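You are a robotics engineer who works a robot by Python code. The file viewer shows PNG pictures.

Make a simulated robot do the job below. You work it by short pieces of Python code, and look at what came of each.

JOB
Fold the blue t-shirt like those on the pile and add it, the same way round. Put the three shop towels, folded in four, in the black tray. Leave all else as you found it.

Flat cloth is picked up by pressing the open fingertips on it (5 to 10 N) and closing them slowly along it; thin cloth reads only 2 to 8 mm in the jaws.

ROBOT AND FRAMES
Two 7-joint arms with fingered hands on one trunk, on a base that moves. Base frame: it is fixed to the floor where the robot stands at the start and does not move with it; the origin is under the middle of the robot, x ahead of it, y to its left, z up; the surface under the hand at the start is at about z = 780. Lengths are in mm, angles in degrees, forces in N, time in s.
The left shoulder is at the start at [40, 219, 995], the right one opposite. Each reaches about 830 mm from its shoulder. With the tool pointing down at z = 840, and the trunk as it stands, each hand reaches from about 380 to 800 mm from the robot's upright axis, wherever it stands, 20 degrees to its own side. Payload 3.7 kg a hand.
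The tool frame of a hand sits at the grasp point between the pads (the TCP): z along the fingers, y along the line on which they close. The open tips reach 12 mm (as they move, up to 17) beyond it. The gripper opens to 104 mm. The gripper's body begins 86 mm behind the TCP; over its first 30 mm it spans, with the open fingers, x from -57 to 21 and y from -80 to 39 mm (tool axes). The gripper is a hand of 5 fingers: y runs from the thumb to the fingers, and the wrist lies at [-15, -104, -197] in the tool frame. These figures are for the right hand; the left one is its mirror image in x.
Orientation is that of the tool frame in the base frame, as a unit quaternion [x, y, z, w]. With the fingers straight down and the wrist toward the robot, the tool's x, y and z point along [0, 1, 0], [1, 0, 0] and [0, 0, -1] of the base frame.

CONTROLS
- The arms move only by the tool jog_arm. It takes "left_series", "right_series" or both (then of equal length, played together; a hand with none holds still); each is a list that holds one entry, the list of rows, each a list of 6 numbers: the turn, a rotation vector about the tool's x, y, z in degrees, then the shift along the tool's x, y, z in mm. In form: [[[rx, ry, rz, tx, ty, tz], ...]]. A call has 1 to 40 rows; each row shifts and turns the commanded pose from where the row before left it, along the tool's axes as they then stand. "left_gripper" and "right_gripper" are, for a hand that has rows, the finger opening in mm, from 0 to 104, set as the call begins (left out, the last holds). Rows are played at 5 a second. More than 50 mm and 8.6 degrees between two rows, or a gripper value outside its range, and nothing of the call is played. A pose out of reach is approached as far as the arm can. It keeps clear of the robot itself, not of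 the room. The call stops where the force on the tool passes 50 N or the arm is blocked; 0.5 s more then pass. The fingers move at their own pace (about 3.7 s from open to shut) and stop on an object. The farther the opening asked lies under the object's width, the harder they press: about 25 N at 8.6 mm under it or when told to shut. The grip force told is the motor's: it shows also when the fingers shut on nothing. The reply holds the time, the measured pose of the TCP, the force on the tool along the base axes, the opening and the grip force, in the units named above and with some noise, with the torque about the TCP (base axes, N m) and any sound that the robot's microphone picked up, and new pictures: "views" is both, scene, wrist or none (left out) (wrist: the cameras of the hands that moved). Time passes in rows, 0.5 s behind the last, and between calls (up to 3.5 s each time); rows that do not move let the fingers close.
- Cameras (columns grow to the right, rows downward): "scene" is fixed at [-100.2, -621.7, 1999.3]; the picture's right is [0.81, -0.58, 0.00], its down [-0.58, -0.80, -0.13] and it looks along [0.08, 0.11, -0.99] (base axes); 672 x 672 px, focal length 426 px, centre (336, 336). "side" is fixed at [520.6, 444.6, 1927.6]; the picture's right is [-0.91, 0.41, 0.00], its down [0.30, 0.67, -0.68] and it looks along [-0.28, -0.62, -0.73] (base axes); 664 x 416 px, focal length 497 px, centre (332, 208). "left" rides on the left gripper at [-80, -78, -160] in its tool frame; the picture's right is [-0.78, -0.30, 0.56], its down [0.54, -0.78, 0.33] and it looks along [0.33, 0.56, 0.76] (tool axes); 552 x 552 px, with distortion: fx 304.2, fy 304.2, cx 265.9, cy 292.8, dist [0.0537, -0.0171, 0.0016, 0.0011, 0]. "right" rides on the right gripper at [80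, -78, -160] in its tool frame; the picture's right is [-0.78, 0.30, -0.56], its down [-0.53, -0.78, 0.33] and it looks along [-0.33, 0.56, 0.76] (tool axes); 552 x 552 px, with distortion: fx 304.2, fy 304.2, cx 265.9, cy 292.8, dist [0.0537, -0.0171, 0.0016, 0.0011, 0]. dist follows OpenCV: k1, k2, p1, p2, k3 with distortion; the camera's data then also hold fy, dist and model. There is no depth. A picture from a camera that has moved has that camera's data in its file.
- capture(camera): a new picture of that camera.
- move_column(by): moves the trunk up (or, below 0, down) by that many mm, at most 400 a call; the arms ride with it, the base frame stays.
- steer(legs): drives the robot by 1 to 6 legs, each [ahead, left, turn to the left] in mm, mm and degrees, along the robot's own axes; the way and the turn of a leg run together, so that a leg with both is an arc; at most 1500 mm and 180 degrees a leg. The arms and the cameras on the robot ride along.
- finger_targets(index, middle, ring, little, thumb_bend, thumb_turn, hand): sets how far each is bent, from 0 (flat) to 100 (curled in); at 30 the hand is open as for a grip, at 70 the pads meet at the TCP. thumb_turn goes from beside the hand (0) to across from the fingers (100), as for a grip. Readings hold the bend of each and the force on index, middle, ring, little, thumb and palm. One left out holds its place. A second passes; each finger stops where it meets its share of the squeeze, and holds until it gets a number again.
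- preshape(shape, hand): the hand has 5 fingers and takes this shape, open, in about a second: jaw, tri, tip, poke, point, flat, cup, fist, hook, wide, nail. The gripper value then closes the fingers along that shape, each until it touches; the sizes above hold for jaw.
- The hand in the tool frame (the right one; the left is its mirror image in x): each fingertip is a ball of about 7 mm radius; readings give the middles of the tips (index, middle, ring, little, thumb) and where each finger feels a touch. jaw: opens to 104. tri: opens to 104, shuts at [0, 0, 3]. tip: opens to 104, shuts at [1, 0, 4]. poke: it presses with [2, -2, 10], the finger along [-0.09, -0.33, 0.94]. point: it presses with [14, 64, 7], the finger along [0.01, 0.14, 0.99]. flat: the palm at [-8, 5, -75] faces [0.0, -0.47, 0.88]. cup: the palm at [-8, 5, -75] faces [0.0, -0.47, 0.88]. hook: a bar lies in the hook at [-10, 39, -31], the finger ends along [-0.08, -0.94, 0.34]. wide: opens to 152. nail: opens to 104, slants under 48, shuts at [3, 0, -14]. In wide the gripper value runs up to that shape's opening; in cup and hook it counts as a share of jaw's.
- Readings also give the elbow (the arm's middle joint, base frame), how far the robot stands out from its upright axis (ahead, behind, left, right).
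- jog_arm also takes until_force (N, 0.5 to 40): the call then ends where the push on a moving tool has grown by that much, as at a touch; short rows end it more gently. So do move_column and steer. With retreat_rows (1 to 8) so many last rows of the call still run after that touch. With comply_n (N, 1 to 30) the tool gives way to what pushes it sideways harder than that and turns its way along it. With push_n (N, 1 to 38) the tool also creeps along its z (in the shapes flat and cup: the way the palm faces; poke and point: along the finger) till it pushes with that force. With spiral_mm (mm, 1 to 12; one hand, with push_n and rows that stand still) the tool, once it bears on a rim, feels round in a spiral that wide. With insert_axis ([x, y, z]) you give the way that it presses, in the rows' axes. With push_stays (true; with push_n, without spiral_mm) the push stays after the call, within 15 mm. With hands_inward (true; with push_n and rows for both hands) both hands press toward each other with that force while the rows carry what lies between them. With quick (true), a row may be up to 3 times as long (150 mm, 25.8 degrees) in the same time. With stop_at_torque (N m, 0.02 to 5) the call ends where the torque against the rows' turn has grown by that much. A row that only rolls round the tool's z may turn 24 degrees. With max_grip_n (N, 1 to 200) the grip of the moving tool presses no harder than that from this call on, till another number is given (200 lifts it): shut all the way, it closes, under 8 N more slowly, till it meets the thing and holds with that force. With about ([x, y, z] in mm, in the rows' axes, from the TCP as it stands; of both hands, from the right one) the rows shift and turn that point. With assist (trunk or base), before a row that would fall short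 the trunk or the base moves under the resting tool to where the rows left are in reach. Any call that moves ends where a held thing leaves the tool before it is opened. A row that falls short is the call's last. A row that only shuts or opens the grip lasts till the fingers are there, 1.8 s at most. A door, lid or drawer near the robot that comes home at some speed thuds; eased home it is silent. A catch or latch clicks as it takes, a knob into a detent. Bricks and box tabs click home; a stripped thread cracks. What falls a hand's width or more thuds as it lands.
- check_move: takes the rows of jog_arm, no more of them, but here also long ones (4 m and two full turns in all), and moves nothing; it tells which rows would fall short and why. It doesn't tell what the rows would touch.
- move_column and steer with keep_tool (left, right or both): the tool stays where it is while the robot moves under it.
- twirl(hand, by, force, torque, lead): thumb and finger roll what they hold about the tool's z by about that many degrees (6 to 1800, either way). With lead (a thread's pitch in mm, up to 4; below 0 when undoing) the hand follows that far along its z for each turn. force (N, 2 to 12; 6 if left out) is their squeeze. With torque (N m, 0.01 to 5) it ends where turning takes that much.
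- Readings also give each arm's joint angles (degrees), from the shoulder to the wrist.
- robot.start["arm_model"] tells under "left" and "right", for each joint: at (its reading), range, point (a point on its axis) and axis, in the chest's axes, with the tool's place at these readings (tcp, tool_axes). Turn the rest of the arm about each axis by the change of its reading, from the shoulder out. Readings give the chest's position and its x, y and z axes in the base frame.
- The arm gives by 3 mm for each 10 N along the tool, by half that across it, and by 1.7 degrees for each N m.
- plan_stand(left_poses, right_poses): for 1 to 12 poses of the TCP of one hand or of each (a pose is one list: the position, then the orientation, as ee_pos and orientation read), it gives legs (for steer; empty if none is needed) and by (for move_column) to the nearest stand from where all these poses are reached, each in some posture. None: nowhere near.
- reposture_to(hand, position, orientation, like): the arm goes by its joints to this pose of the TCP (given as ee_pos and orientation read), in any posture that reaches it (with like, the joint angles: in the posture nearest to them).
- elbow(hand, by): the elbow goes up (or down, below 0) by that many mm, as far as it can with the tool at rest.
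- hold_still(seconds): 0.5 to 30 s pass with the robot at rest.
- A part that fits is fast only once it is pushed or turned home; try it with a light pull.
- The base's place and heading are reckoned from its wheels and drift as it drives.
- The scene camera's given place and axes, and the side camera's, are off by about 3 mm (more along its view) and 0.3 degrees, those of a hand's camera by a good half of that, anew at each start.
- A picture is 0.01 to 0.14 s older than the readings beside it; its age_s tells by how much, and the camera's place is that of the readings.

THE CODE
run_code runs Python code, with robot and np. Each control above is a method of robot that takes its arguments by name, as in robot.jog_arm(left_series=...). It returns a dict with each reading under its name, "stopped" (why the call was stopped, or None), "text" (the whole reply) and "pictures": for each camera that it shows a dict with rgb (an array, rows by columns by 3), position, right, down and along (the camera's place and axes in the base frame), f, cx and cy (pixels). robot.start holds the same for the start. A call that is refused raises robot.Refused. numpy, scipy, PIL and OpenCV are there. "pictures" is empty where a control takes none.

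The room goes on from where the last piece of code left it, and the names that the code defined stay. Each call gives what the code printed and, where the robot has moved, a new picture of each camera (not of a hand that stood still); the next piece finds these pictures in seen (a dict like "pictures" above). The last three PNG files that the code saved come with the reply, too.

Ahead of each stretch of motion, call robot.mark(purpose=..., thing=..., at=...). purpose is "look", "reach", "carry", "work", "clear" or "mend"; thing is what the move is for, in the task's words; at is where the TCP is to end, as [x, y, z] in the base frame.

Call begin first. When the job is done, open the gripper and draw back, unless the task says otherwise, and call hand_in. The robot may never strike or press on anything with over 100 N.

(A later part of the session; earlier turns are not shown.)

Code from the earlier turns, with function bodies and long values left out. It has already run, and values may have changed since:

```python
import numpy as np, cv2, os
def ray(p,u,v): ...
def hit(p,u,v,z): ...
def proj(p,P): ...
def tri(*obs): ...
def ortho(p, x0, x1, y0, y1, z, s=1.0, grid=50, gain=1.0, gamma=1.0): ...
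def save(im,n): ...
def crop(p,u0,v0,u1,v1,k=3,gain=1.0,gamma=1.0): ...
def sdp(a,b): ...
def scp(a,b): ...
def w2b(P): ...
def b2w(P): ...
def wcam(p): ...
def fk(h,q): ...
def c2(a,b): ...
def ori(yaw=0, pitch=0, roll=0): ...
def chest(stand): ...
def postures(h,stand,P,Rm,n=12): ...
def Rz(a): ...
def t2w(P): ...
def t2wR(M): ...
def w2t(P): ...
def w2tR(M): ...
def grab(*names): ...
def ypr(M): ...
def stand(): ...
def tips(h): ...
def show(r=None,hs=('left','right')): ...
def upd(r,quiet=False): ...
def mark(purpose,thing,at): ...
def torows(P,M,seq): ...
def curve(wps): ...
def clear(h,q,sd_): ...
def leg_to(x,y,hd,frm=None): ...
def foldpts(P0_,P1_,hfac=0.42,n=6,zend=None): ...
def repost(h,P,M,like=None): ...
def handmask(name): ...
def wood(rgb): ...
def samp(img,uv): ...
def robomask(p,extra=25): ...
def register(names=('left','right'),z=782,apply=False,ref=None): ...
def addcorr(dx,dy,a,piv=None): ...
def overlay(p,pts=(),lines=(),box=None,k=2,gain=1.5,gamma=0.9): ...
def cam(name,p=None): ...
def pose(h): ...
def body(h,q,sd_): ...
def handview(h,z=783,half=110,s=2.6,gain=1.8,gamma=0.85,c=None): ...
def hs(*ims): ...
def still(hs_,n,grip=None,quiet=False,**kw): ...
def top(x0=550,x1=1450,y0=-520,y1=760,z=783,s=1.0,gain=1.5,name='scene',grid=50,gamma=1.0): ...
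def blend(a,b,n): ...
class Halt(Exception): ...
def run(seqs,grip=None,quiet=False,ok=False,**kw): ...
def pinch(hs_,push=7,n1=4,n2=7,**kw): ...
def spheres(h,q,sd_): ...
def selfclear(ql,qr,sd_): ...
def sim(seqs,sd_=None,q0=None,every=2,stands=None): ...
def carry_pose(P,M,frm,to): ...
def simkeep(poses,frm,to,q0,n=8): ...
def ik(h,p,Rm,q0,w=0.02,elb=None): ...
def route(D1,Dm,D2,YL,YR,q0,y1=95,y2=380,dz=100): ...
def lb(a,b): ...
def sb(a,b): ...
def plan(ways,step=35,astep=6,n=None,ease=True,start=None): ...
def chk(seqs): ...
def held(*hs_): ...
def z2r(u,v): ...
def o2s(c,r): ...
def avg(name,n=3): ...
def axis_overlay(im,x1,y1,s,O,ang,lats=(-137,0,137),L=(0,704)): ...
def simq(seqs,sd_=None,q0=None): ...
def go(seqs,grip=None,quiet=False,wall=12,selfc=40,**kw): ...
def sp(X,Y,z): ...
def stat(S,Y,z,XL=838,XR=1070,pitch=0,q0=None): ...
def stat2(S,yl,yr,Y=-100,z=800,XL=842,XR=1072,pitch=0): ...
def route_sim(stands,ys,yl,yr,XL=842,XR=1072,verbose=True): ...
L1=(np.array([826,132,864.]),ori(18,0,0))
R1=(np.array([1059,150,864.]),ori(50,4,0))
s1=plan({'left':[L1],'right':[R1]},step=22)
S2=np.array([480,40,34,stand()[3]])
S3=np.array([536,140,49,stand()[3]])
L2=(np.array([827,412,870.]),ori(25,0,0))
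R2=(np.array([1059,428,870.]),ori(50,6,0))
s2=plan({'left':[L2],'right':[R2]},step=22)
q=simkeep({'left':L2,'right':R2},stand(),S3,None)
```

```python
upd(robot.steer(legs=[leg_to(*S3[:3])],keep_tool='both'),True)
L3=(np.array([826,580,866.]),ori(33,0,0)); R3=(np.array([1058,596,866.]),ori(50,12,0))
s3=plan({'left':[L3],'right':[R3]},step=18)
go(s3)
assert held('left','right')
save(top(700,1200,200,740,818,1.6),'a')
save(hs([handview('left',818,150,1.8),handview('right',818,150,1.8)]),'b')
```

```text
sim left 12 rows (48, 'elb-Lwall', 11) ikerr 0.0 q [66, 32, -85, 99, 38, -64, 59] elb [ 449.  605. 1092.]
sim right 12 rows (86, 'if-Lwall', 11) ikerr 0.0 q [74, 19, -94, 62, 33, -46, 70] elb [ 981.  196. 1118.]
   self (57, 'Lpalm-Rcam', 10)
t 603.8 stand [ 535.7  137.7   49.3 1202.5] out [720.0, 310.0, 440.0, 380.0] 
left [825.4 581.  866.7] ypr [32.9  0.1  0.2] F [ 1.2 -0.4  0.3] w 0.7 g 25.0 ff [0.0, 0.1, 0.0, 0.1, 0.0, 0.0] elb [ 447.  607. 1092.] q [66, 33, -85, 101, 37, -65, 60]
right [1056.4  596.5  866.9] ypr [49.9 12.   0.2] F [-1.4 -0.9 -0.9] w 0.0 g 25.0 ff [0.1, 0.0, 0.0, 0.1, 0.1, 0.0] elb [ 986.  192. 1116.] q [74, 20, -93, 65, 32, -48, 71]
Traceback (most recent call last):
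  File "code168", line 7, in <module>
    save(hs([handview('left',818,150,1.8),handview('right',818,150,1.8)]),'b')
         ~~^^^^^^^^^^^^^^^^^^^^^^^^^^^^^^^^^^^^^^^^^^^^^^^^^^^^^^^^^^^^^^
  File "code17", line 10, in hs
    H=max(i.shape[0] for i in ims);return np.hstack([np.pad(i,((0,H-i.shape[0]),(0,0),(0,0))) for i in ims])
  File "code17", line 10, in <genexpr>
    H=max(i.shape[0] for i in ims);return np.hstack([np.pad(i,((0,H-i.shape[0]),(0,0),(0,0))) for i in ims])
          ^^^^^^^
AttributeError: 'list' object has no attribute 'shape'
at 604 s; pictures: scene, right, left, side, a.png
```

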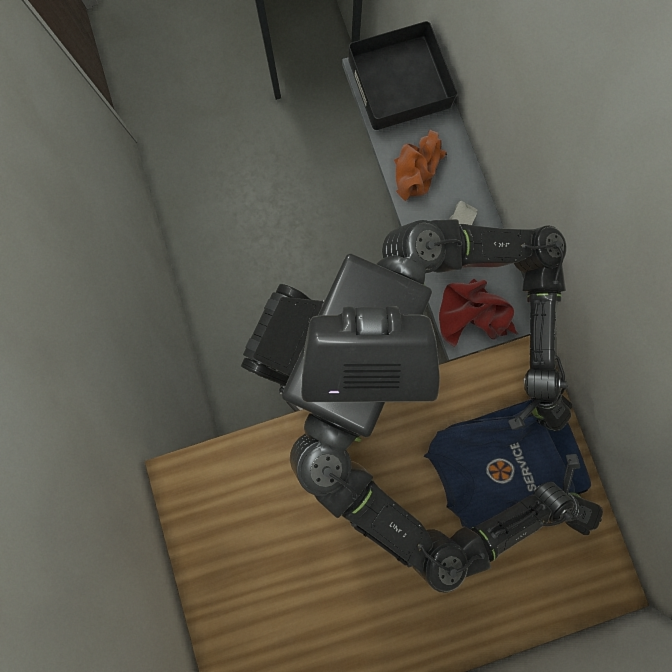

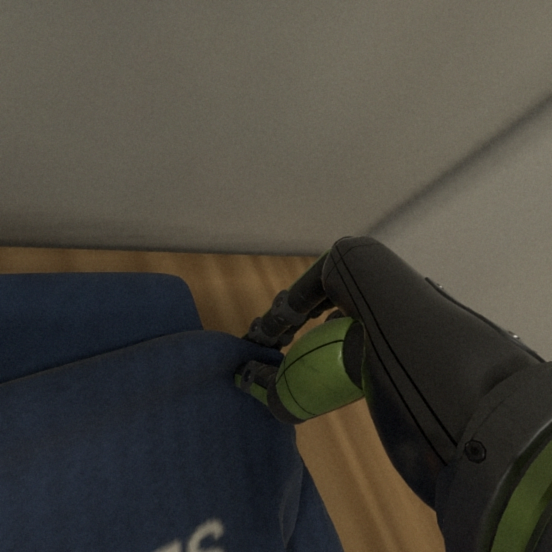

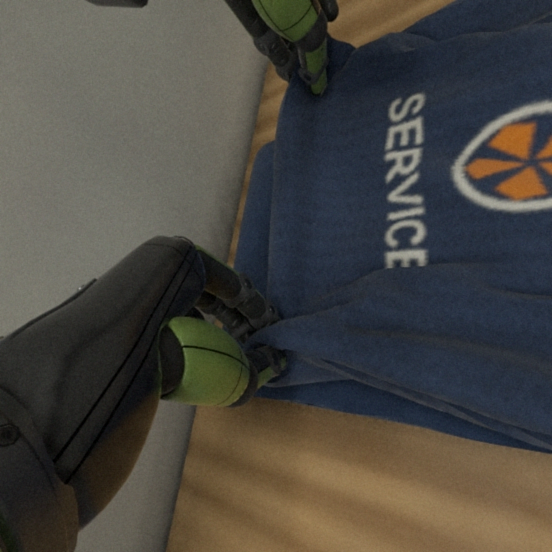

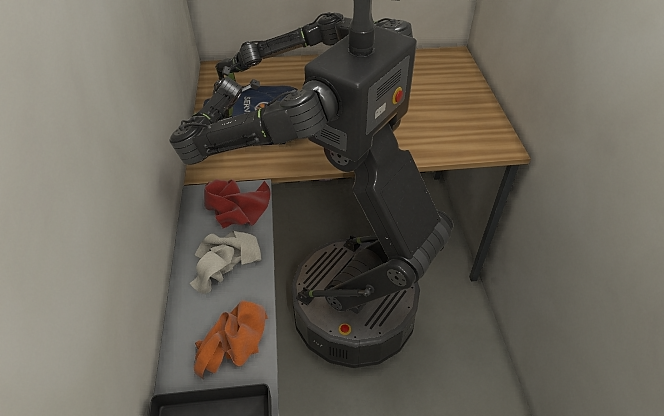

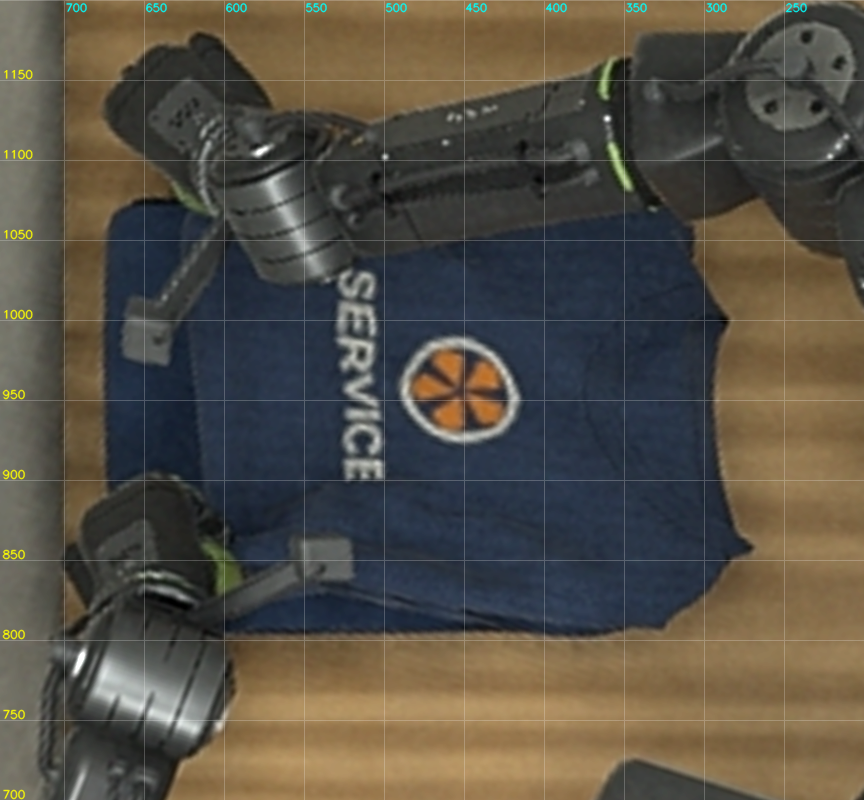

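```python
save(hs(handview('left',818,150,1.8),handview('right',818,150,1.8)),'b')
save(hs(handview('left',862,150,1.8),handview('right',862,150,1.8)),'c')
print(tips('left').round(0),tips('right').round(0))
```

```text
[[838. 583. 863.]
 [826. 596. 862.]
 [814. 605. 867.]
 [807. 620. 879.]
 [823. 579. 866.]] [[1052.  600.  863.]
 [1063.  591.  863.]
 [1077.  580.  867.]
 [1089.  569.  880.]
 [1044.  584.  860.]]
at 604 s; pictures: b.png, c.png
```

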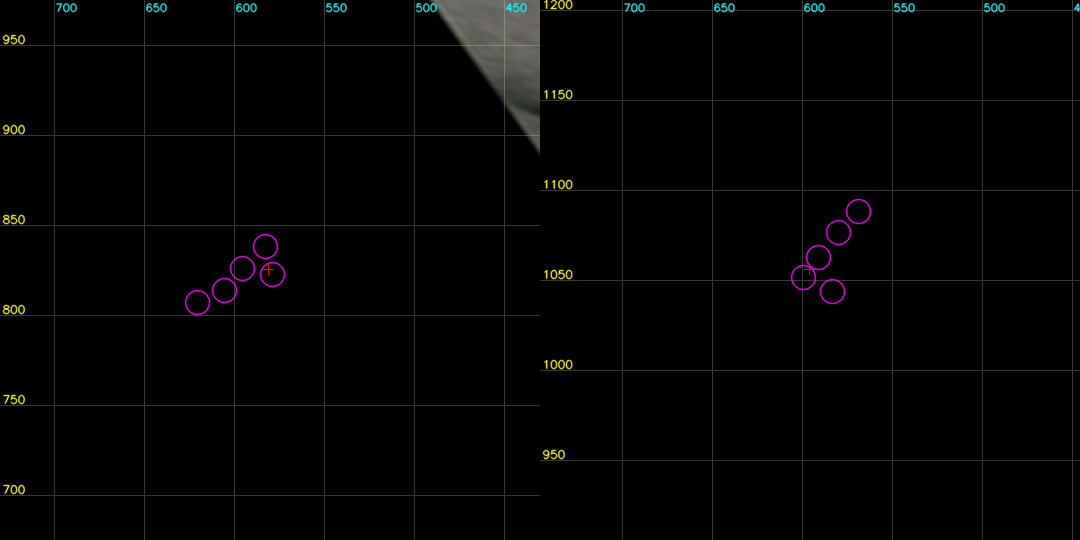

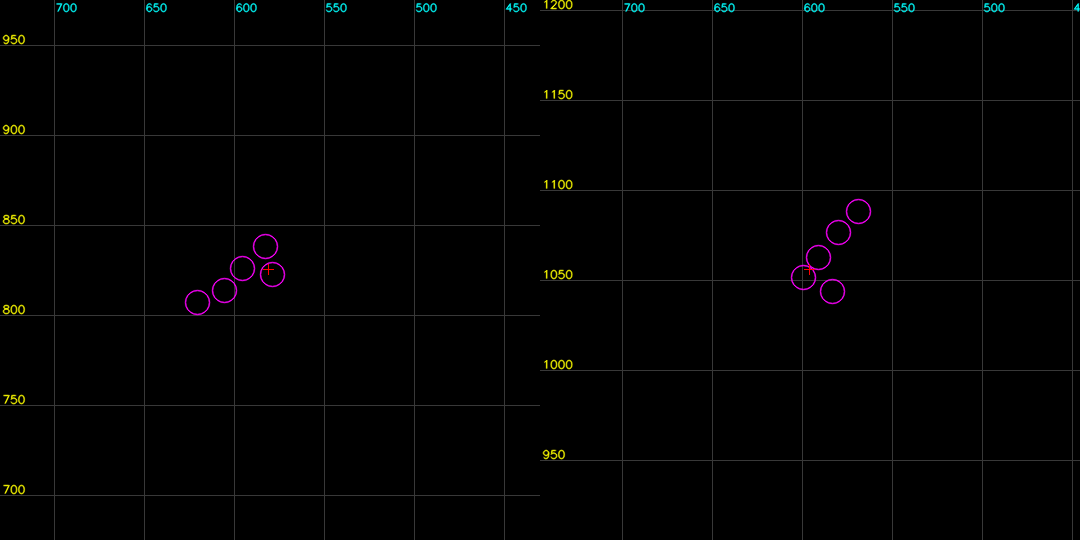

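```python
grab('left','right')
save(hs(handview('left',818,150,1.8),handview('right',818,150,1.8)),'b')
save(hs(handview('left',862,150,1.8),handview('right',862,150,1.8)),'c')
```

```text
at 604 s; pictures: b.png, c.png
```

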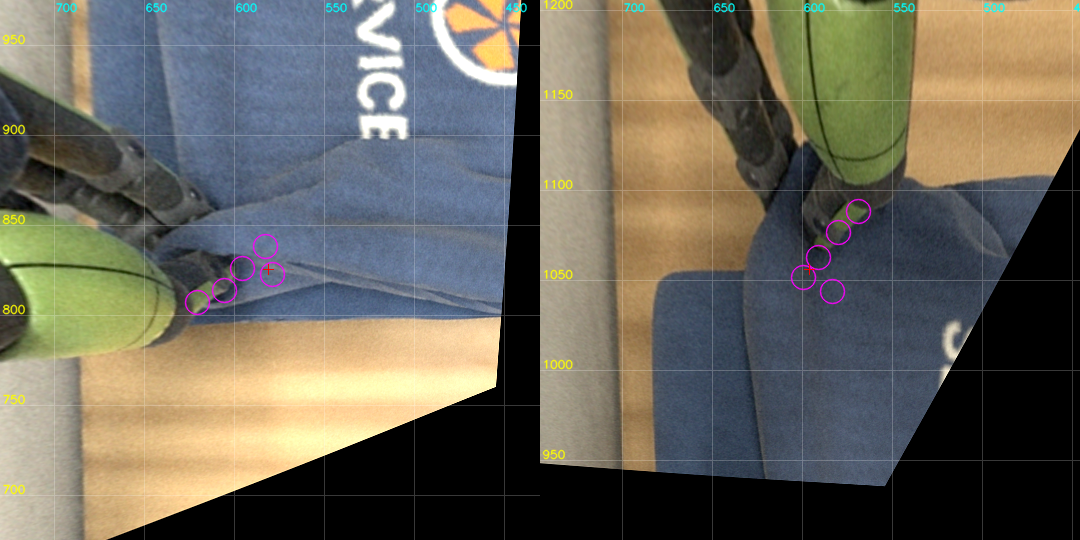

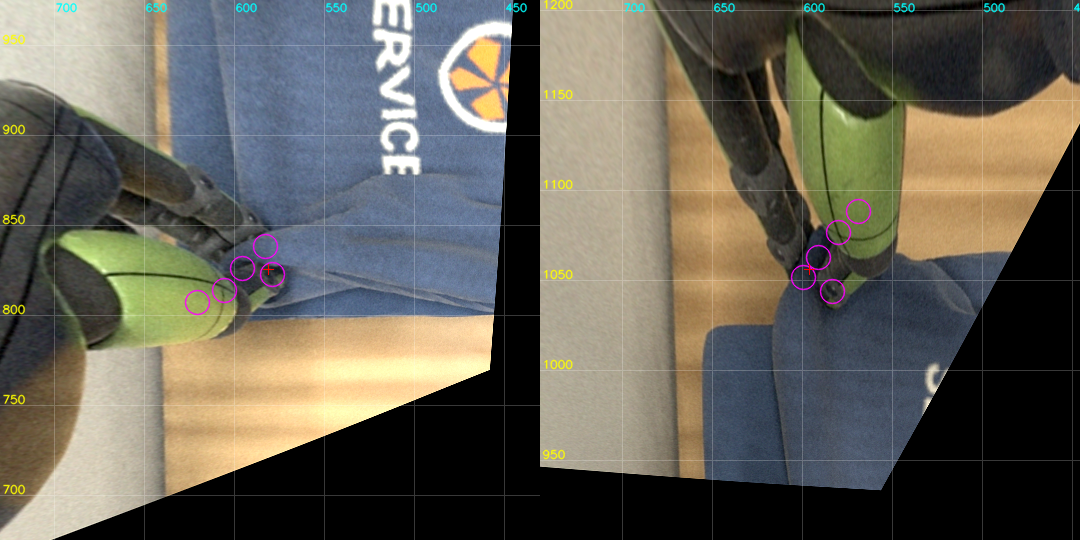

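```python
show()
L4=(np.array([818,622,860.]),ori(36,0,0)); R4=(np.array([1049,638,860.]),ori(50,13,0))
L5=(np.array([816,634,842.]),ori(37,0,0)); R5=(np.array([1046,650,842.]),ori(50,13,0))
mark('carry','blue t-shirt',[931,642,842])
go(plan({'left':[L4,L5],'right':[R4,R5]},step=12))
grab('left','right')
save(top(700,1200,200,740,822,1.6),'a')
save(hs(handview('left',822,150,1.8,1.4),handview('right',822,150,1.8,1.4)),'b')
```

```text
t 603.8 stand [ 535.7  137.7   49.3 1202.5] out [720.0, 310.0, 440.0, 380.0] 
left [825.4 581.  866.7] ypr [32.9  0.1  0.2] F [ 1.2 -0.4  0.3] w 0.7 g 25.0 ff [0.0, 0.1, 0.0, 0.1, 0.0, 0.0] elb [ 447.  607. 1092.] q [66, 33, -85, 101, 37, -65, 60]
right [1056.4  596.5  866.9] ypr [49.9 12.   0.2] F [-1.4 -0.9 -0.9] w 0.0 g 25.0 ff [0.1, 0.0, 0.0, 0.1, 0.1, 0.0] elb [ 986.  192. 1116.] q [74, 20, -93, 65, 32, -48, 71]
sim left 8 rows (15, 'lf-Lwall', 7) ikerr 0.0 q [65, 34, -84, 91, 38, -58, 56] elb [ 437.  605. 1087.]
sim right 8 rows (32, 'if-Lwall', 7) ikerr 0.0 q [71, 4, -92, 38, 35, -39, 63] elb [ 923.  253. 1098.]
   self (54, 'Lpalm-Rcam', 6)
t 606.0 stand [ 535.7  137.6   49.3 1203. ] out [760.0, 310.0, 450.0, 300.0] 
left [816.  632.8 842.8] ypr [36.9 -0.2 -0.3] F [ 0.8 -1.6  3.6] w 0.7 g 24.5 ff [0.0, 0.0, 0.0, 0.0, 0.0, 0.0] elb [ 435.  608. 1090.] q [65, 35, -85, 93, 38, -58, 57]
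right [1046.8  649.4  844.1] ypr [50.  13.1 -0.3] F [-0.7 -2.7  4.2] w 0.0 g 25.1 ff [0.1, 0.0, 0.1, 0.0, 0.0, 0.0] elb [ 931.  249. 1101.] q [71, 5, -92, 42, 33, -40, 65]
at 606 s; pictures: scene, right, left, side, a.png, b.png
```

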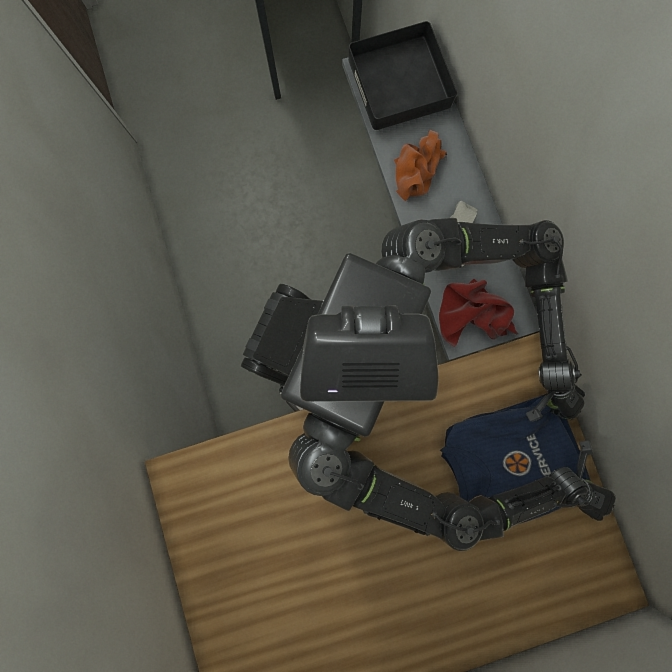

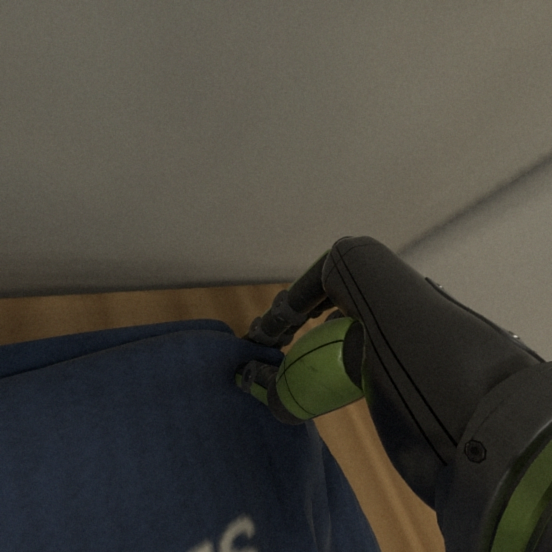

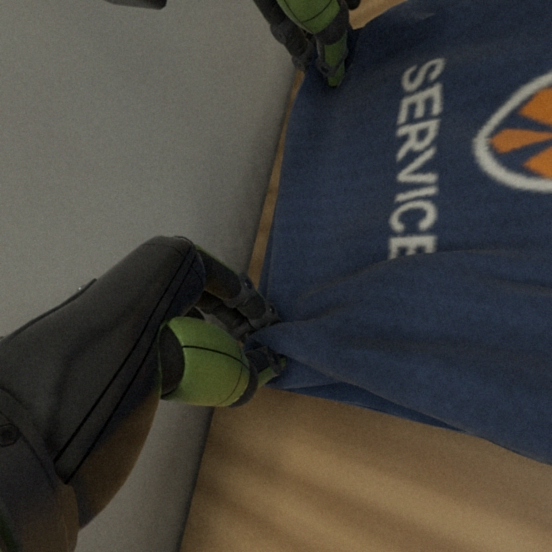

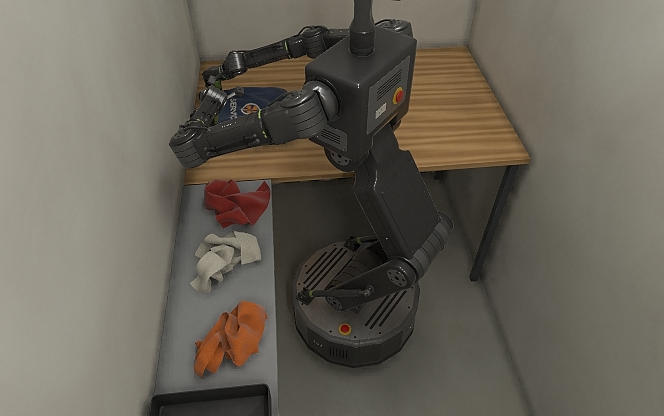

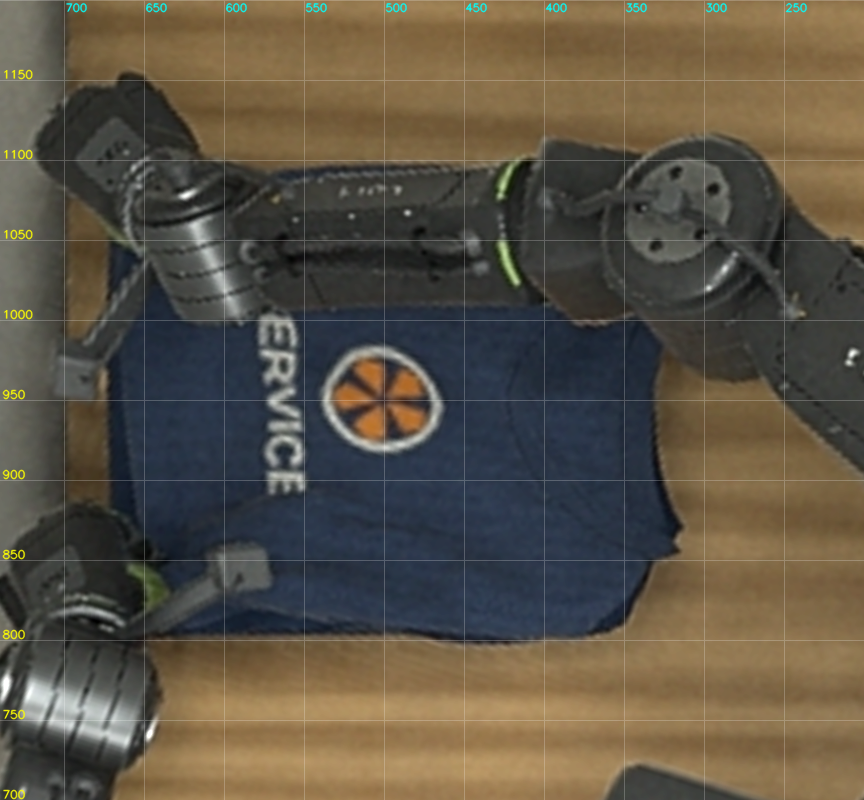

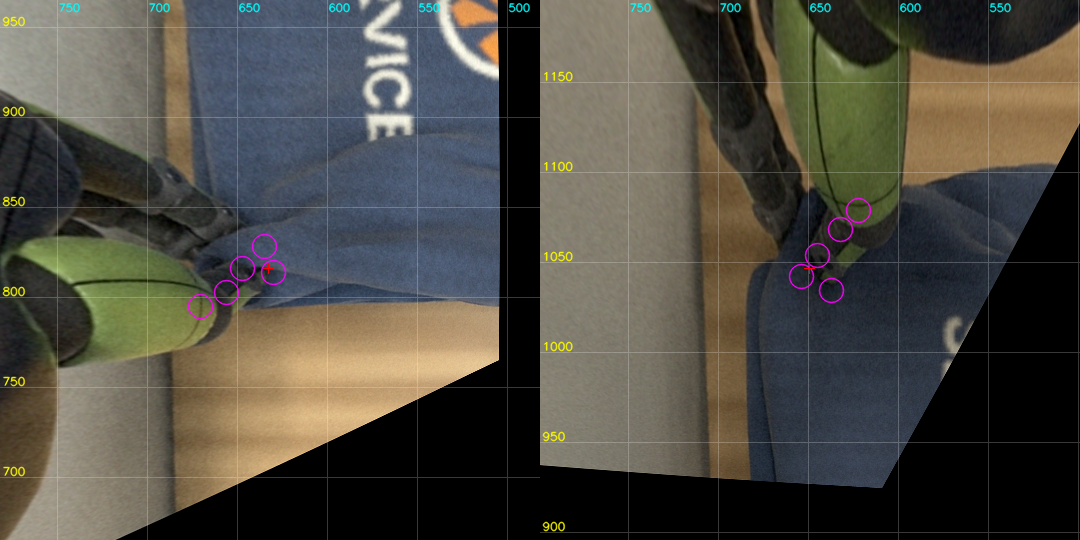

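```python
mark('clear','blue t-shirt',[931,630,900])
still(['left','right'],5,{'left':28,'right':28},quiet=True)
L6=(np.array([816,632,870.]),ori(37,0,0)); R6=(np.array([1046,648,870.]),ori(50,13,0))
L7=(np.array([815,622,905.]),ori(37,0,0)); R7=(np.array([1044,638,905.]),ori(50,13,0))
go(plan({'left':[L6,L7],'right':[R6,R7]},step=12))
save(top(700,1200,200,740,830,1.6),'a')
```

```text
sim left 8 rows (15, 'lf-Lwall', 0) ikerr 0.0 q [71, 35, -83, 98, 44, -66, 57] elb [ 435.  615. 1116.]
sim right 8 rows (32, 'if-Lwall', 0) ikerr 0.0 q [76, 11, -90, 55, 36, -48, 64] elb [ 959.  230. 1128.]
   self (53, 'Lpalm-Rcam', 4)
t 611.1 stand [ 535.7  137.7   49.3 1202.8] out [760.0, 310.0, 460.0, 340.0] 
left [814.8 621.9 905.4] ypr [37.   0.1 -0. ] F [ 0.3 -0.1  0. ] w 28.1 g 0.0 ff [0.0, 0.0, 0.0, 0.0, 0.1, 0.0] elb [ 433.  617. 1114.] q [70, 36, -82, 100, 43, -67, 57]
right [1043.4  638.3  901.9] ypr [49.9 12.9 -0. ] F [-0.5 -0.7 -0.9] w 27.8 g 0.1 ff [0.0, 0.0, 0.0, 0.0, 0.0, 0.0] elb [ 964.  227. 1126.] q [76, 12, -90, 57, 35, -50, 65]
at 611 s; pictures: scene, right, left, side, a.png
```

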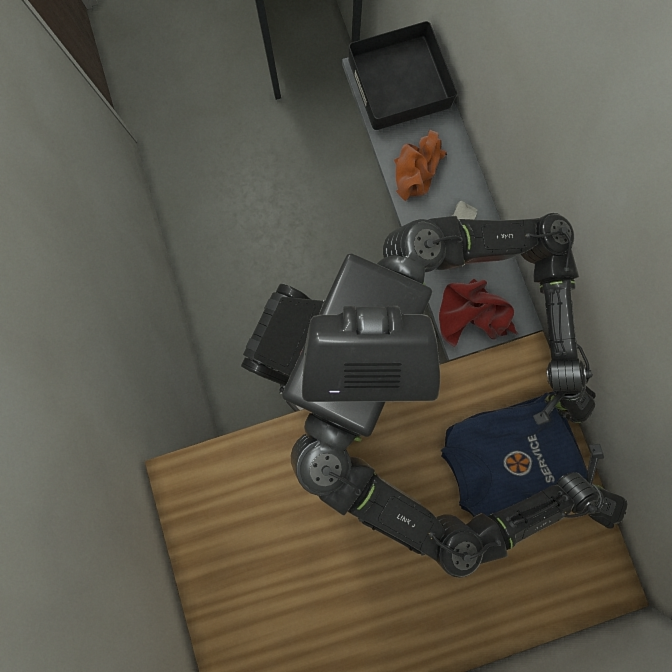

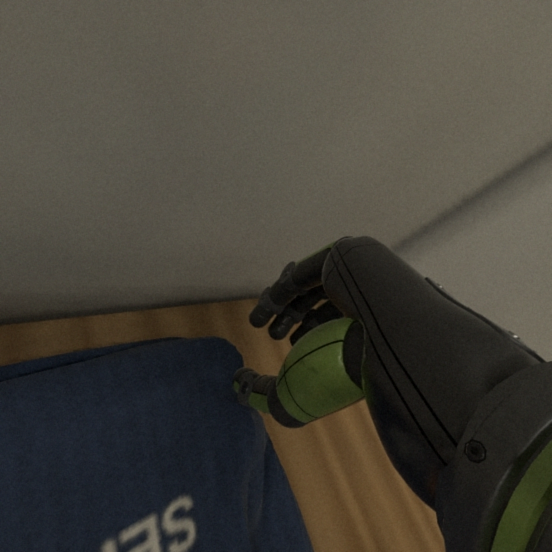

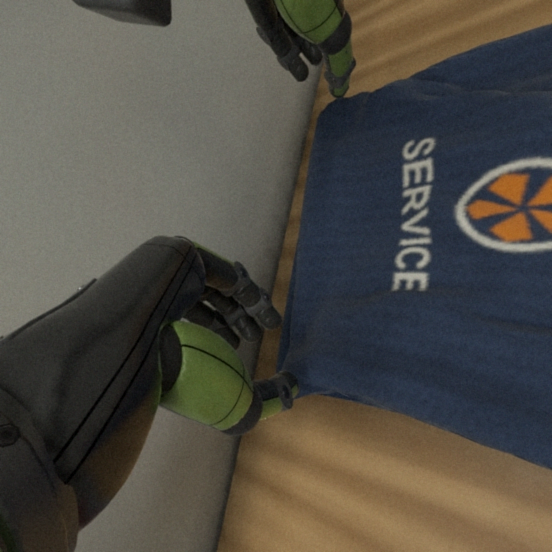

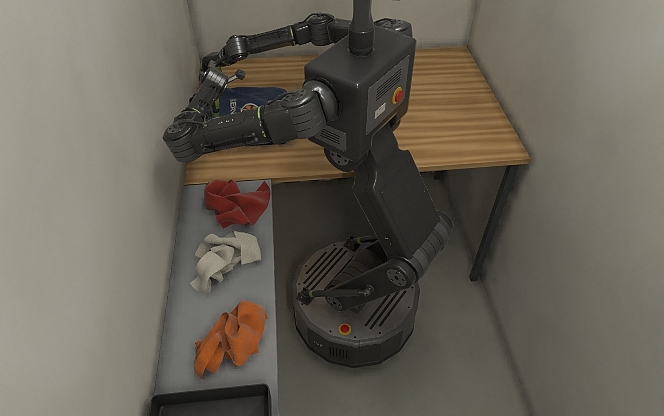

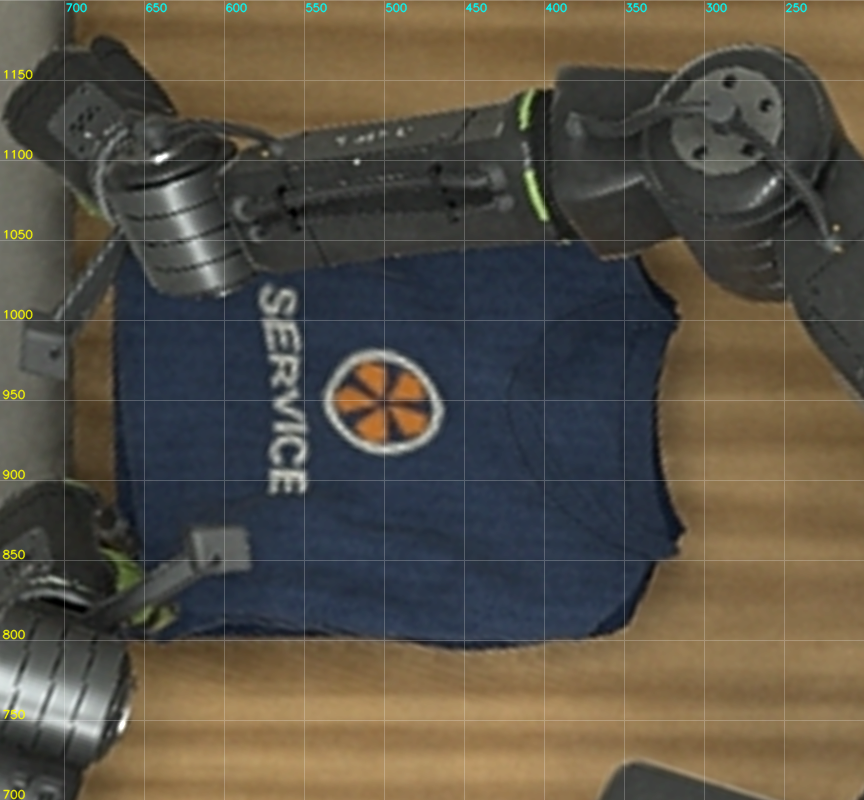

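```python
pl=avg('left');pr=avg('right');ps=avg('scene',6);pd=avg('side',6)
save(hs(crop(pl,200,260,400,460,3,1.8),crop(pr,170,260,370,460,3,1.8)),'a')
save(hs(ortho(ps,-500,680,400,740,795,0.9,50,1.6),ortho(pd,-500,680,400,740,795,0.9,50,1.6)),'b')
save(hs(ortho(ps,400,680,400,720,800,2.4,50,1.8),ortho(pd,400,680,400,720,800,2.4,50,1.8)),'c')
```

```text
at 611 s; pictures: a.png, b.png, c.png
```

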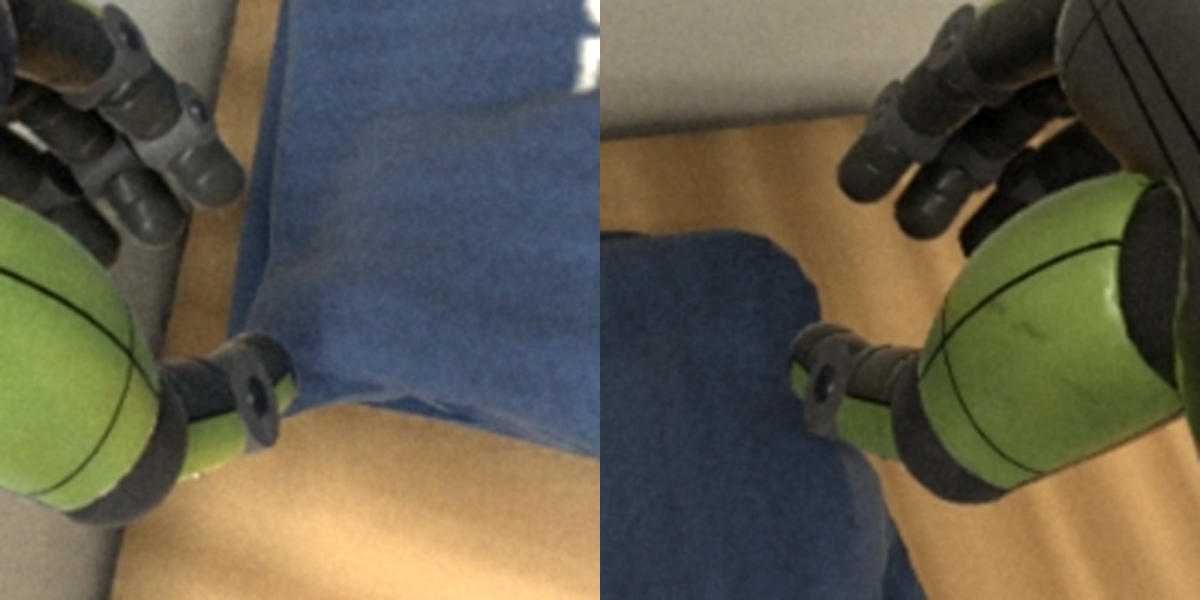

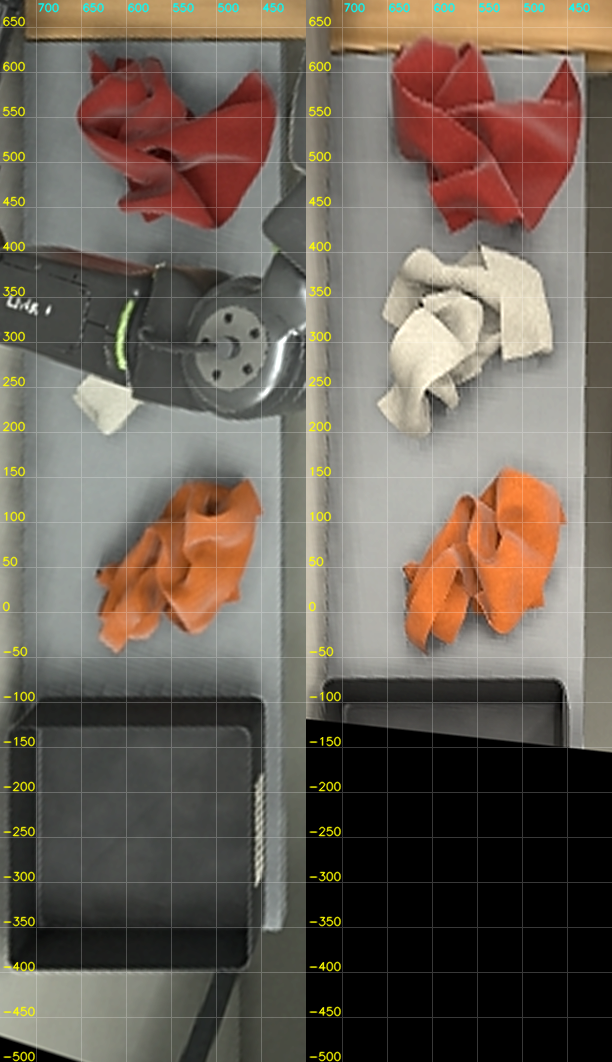

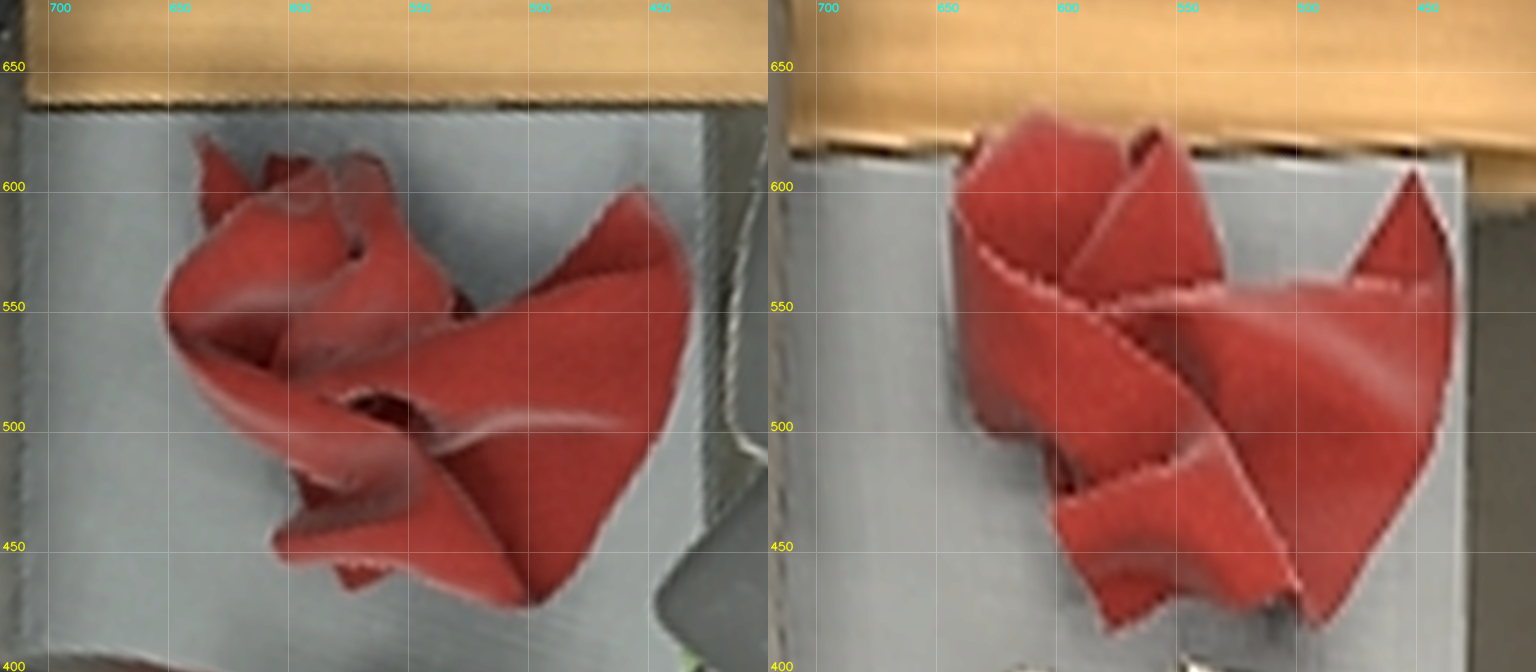

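```python
save(hs(ortho(pl,760,1160,300,720,835,1.7,50,1.8),ortho(pr,760,1160,300,720,835,1.7,50,1.8)),'a')
def tri2(p1,xy1,p2,xy2,z):
    a=proj(p1,np.array([*xy1,z],float));b=proj(p2,np.array([*xy2,z],float));return tri((p1,*a),(p2,*b))
print('cams',ps['position'].round(0),pd['position'].round(0))
f=lambda u,v:(680-v/2.4,720-u/2.4)
for n,a,b in (('tip1',(637,187),(645,170)),('tip2',(350,590),(345,632)),('tip3',(275,548),(283,510)),('tip4',(200,135),(210,132)),('foldpt',(530,605),(548,628)),('cross',(440,455),(447,432))):
    print(n,tri2(ps,f(*a),pd,f(*b),800))
save(hs(crop(ps,425,265,535,355,7,1.7),crop(pd,190,165,285,240,8,1.7)),'b')
save(hs(ortho(ps,-420,-60,410,760,783,1.8,50,2.4),ortho(ps,-420,-60,410,760,850,1.8,50,2.4)),'c')
```

```text
cams [ 622.   97. 1999.] [-584.  358. 1928.]
tip1 (array([602. , 451.5, 807.1]), [0.9, 0.9])
tip2 (array([431.5, 580. , 783.6]), [0.6, 0.6])
tip3 (array([453.7, 599. , 814.8]), [0.1, 0.1])
tip4 (array([623.4, 633.7, 802.4]), [1.7, 1.7])
foldpt (array([426.2, 496.8, 793.4]), [4.4, 4.4])
cross (array([491.3, 532.8, 809.2]), [0.5, 0.5])
at 611 s; pictures: a.png, b.png, c.png
```

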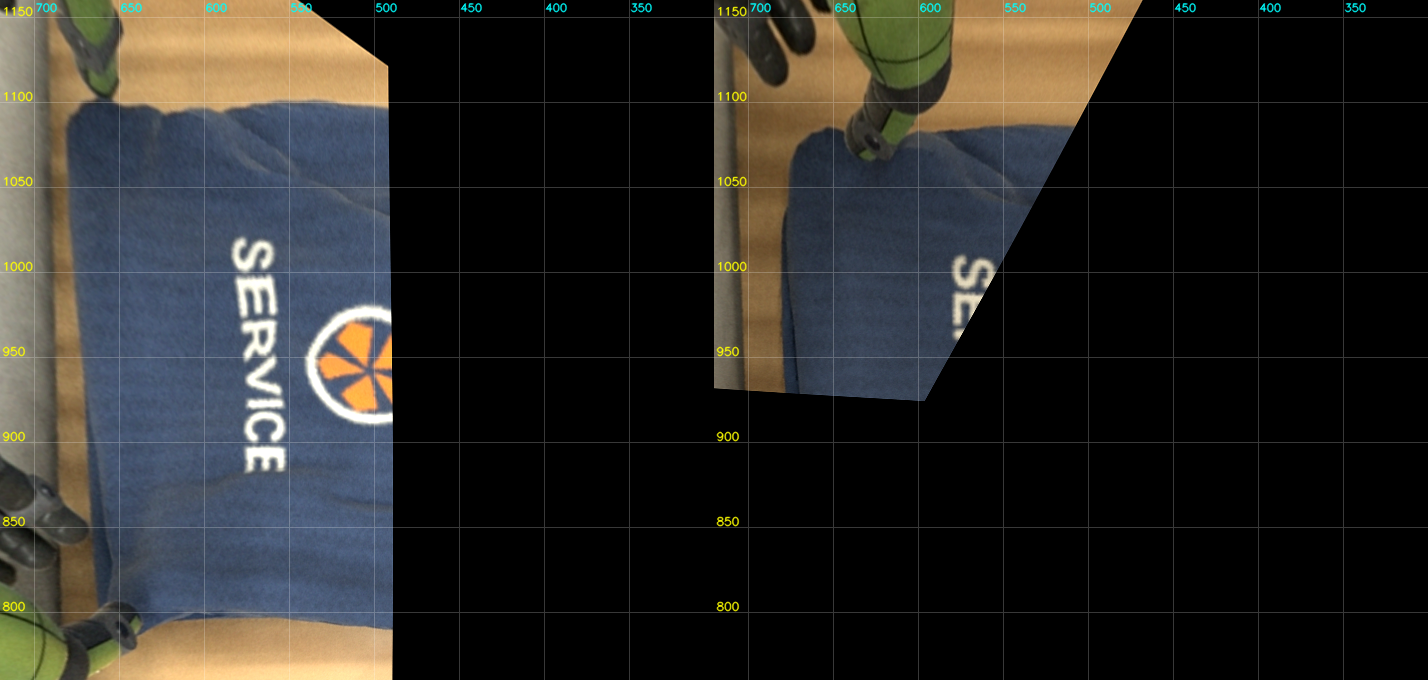

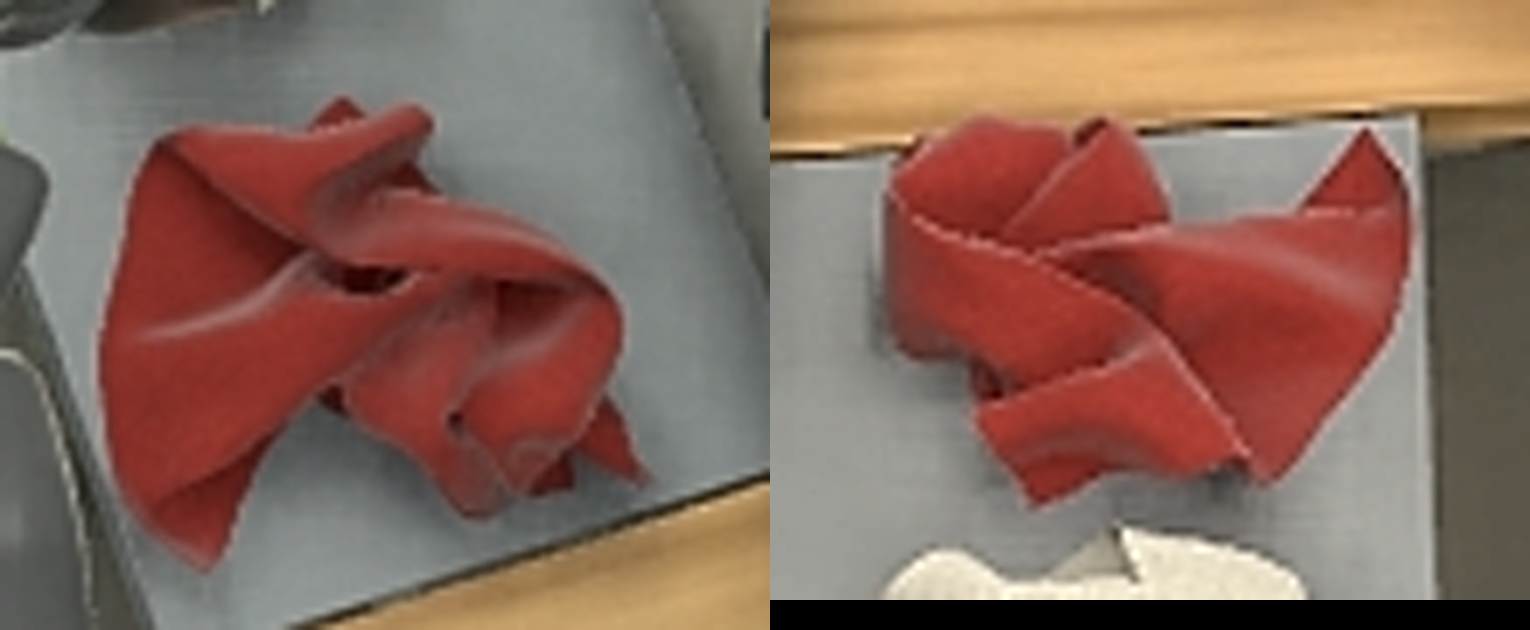

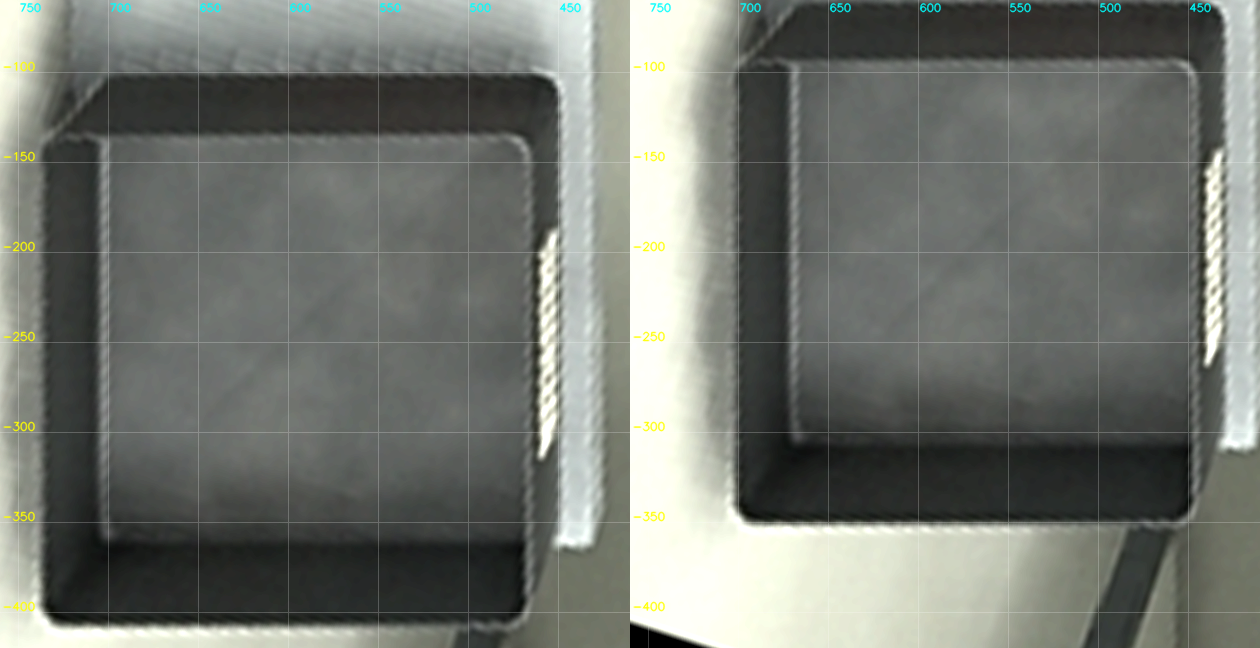

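```python
zc=stand()[3]
SF=np.array([380,0,0,zc])
cur={h:carry_pose(*pose(h),stand(),SF) for h in ('left','right')}
print({h:(cur[h][0].round(0),ypr(cur[h][1]).round(0)) for h in cur})
for yaw in (0,20,40,60):
    w=plan({'left':[((720,380,930),ori(yaw/2)),((597,450,890),ori(yaw))],'right':[((1000,-80,940),ori(5,8)),((900,-120,960),ori(10,5))]},start=cur)
    print(yaw);q=sim(w,SF)
    w2=plan({'left':[((595,452,797),ori(yaw))]},start={'left':w['left'][-1]});q=sim(w2,SF,q)
```

```text
{'left': (array([929., 104., 905.]), array([-12.,   0.,  -0.])), 'right': (array([1091.,  -59.,  902.]), array([ 1., 13., -0.]))}
0
sim left 18 rows (124, 'elb-Lwall', 10) ikerr 0.0 q [54, 124, -102, 134, 33, -14, 51] elb [ 287.  496. 1293.]
sim right 18 rows (-5, 'elb-Rwall', 17) ikerr 0.0 q [80, 43, -89, 112, 43, -68, 68] elb [ 661. -420. 1163.]
   self (66, 'Lpalm-Rcam', 0)
sim left 5 rows (71, 'palm-shelf', 4) ikerr 0.0 q [71, 112, -129, 123, -10, -15, 86] elb [ 319.  522. 1224.]
   self (208, 'Lcam-chest', 0)
20
sim left 18 rows (124, 'elb-Lwall', 10) ikerr 0.0 q [54, 122, -103, 140, 12, -32, 88] elb [ 294.  501. 1287.]
sim right 18 rows (-5, 'elb-Rwall', 17) ikerr 0.0 q [80, 43, -89, 112, 43, -68, 68] elb [ 661. -420. 1163.]
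   self (66, 'Lpalm-Rcam', 0)
sim left 5 rows (71, 'palm-shelf', 4) ikerr 0.0 q [58, 106, -121, 128, -16, -37, 113] elb [ 354.  531. 1231.]
   self (194, 'Lcam-chest', 0)
40
sim left 18 rows (125, 'elb-Lwall', 10) ikerr 7.5 q [54, 116, -101, 143, 14, -52, 105] elb [ 318.  514. 1272.]
sim right 18 rows (-5, 'elb-Rwall', 17) ikerr 0.0 q [80, 43, -89, 112, 43, -68, 68] elb [ 661. -420. 1163.]
   self (66, 'Lpalm-Rcam', 0)
sim left 5 rows (71, 'palm-shelf', 4) ikerr 2.2 q [51, 100, -115, 132, -6, -56, 125] elb [ 385.  537. 1220.]
   self (197, 'Lwr-chest', 2)
60
sim left 19 rows (124, 'elb-Lwall', 12) ikerr 15.3 q [55, 108, -97, 143, 24, -71, 119] elb [ 354.  529. 1246.]
sim right 19 rows (-5, 'elb-Rwall', 18) ikerr 0.0 q [80, 43, -89, 112, 43, -68, 68] elb [ 661. -420. 1163.]
   self (66, 'Lpalm-Rcam', 0)
sim left 5 rows (71, 'palm-shelf', 4) ikerr 9.8 q [47, 94, -108, 134, 7, -72, 137] elb [ 413.  539. 1200.]
   self (174, 'Lwr-chest', 2)
at 611 s; pictures: none, as the robot has not moved
```

```python
for SF in (np.array([300,30,10,zc]),np.array([300,40,0,zc]),np.array([280,30,20,zc])):
    cur={h:carry_pose(*pose(h),stand(),SF) for h in ('left','right')}
    print(SF,{h:(cur[h][0].round(0),ypr(cur[h][1]).round(0)) for h in cur})
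    yaw=15
    w=plan({'left':[((690,380,925),ori(yaw/2)),((597,450,890),ori(yaw))],'right':[((940,0,930),ori(5,8)),((900,-60,950),ori(10,5))]},start=cur)
    q=sim(w,SF)
    w2=plan({'left':[((595,452,797),ori(yaw))]},start={'left':w['left'][-1]});q=sim(w2,SF,q)
```

```text
[ 300.    30.    10.  1202.8] {'left': (array([823., 228., 905.]), array([-2.,  0., -0.])), 'right': (array([1010.,   95.,  902.]), array([11., 13., -0.]))}
sim left 12 rows (90, 'elb-Lwall', 8) ikerr 0.0 q [59, 91, -86, 131, 35, -49, 68] elb [ 257.  570. 1197.]
sim right 12 rows (66, 'elb-Rwall', 11) ikerr 0.0 q [79, 46, -88, 101, 44, -64, 65] elb [ 640. -349. 1162.]
   self (67, 'Lpalm-Rcam', 0)
sim left 5 rows (71, 'palm-shelf', 4) ikerr 0.0 q [49, 83, -93, 121, 14, -42, 83] elb [ 291.  570. 1162.]
   self (211, 'Lcam-chest', 0)
[ 300.    40.     0.  1202.8] {'left': (array([849., 144., 905.]), array([-12.,   0.,  -0.])), 'right': (array([1011.,  -19.,  902.]), array([ 1., 13., -0.]))}
sim left 15 rows (85, 'elb-Lwall', 10) ikerr 0.0 q [58, 106, -94, 138, 26, -45, 79] elb [ 282.  572. 1236.]
sim right 15 rows (83, 'elb-Rwall', 14) ikerr 0.0 q [80, 33, -88, 91, 47, -61, 59] elb [ 613. -332. 1159.]
   self (62, 'Lpalm-Rcam', 0)
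sim left 5 rows (71, 'palm-shelf', 4) ikerr 0.0 q [54, 94, -107, 126, 1, -42, 100] elb [ 336.  579. 1198.]
   self (198, 'Lcam-chest', 0)
[ 280.    30.    20.  1202.8] {'left': (array([760., 315., 905.]), array([ 8.,  0., -0.])), 'right': (array([968., 218., 902.]), array([21., 13., -0.]))}
sim left 13 rows (93, 'elb-Lwall', 12) ikerr 0.0 q [62, 72, -82, 122, 41, -55, 59] elb [ 238.  565. 1150.]
sim right 13 rows (64, 'elb-Rwall', 12) ikerr 0.0 q [78, 60, -88, 105, 44, -63, 67] elb [ 644. -350. 1170.]
   self (63, 'Lpalm-Rcam', 0)
sim left 5 rows (71, 'palm-shelf', 4) ikerr 0.0 q [51, 67, -86, 112, 26, -46, 66] elb [ 252.  556. 1113.]
   self (233, 'Lwr-chest', 0)
at 611 s; pictures: none, as the robot has not moved
```

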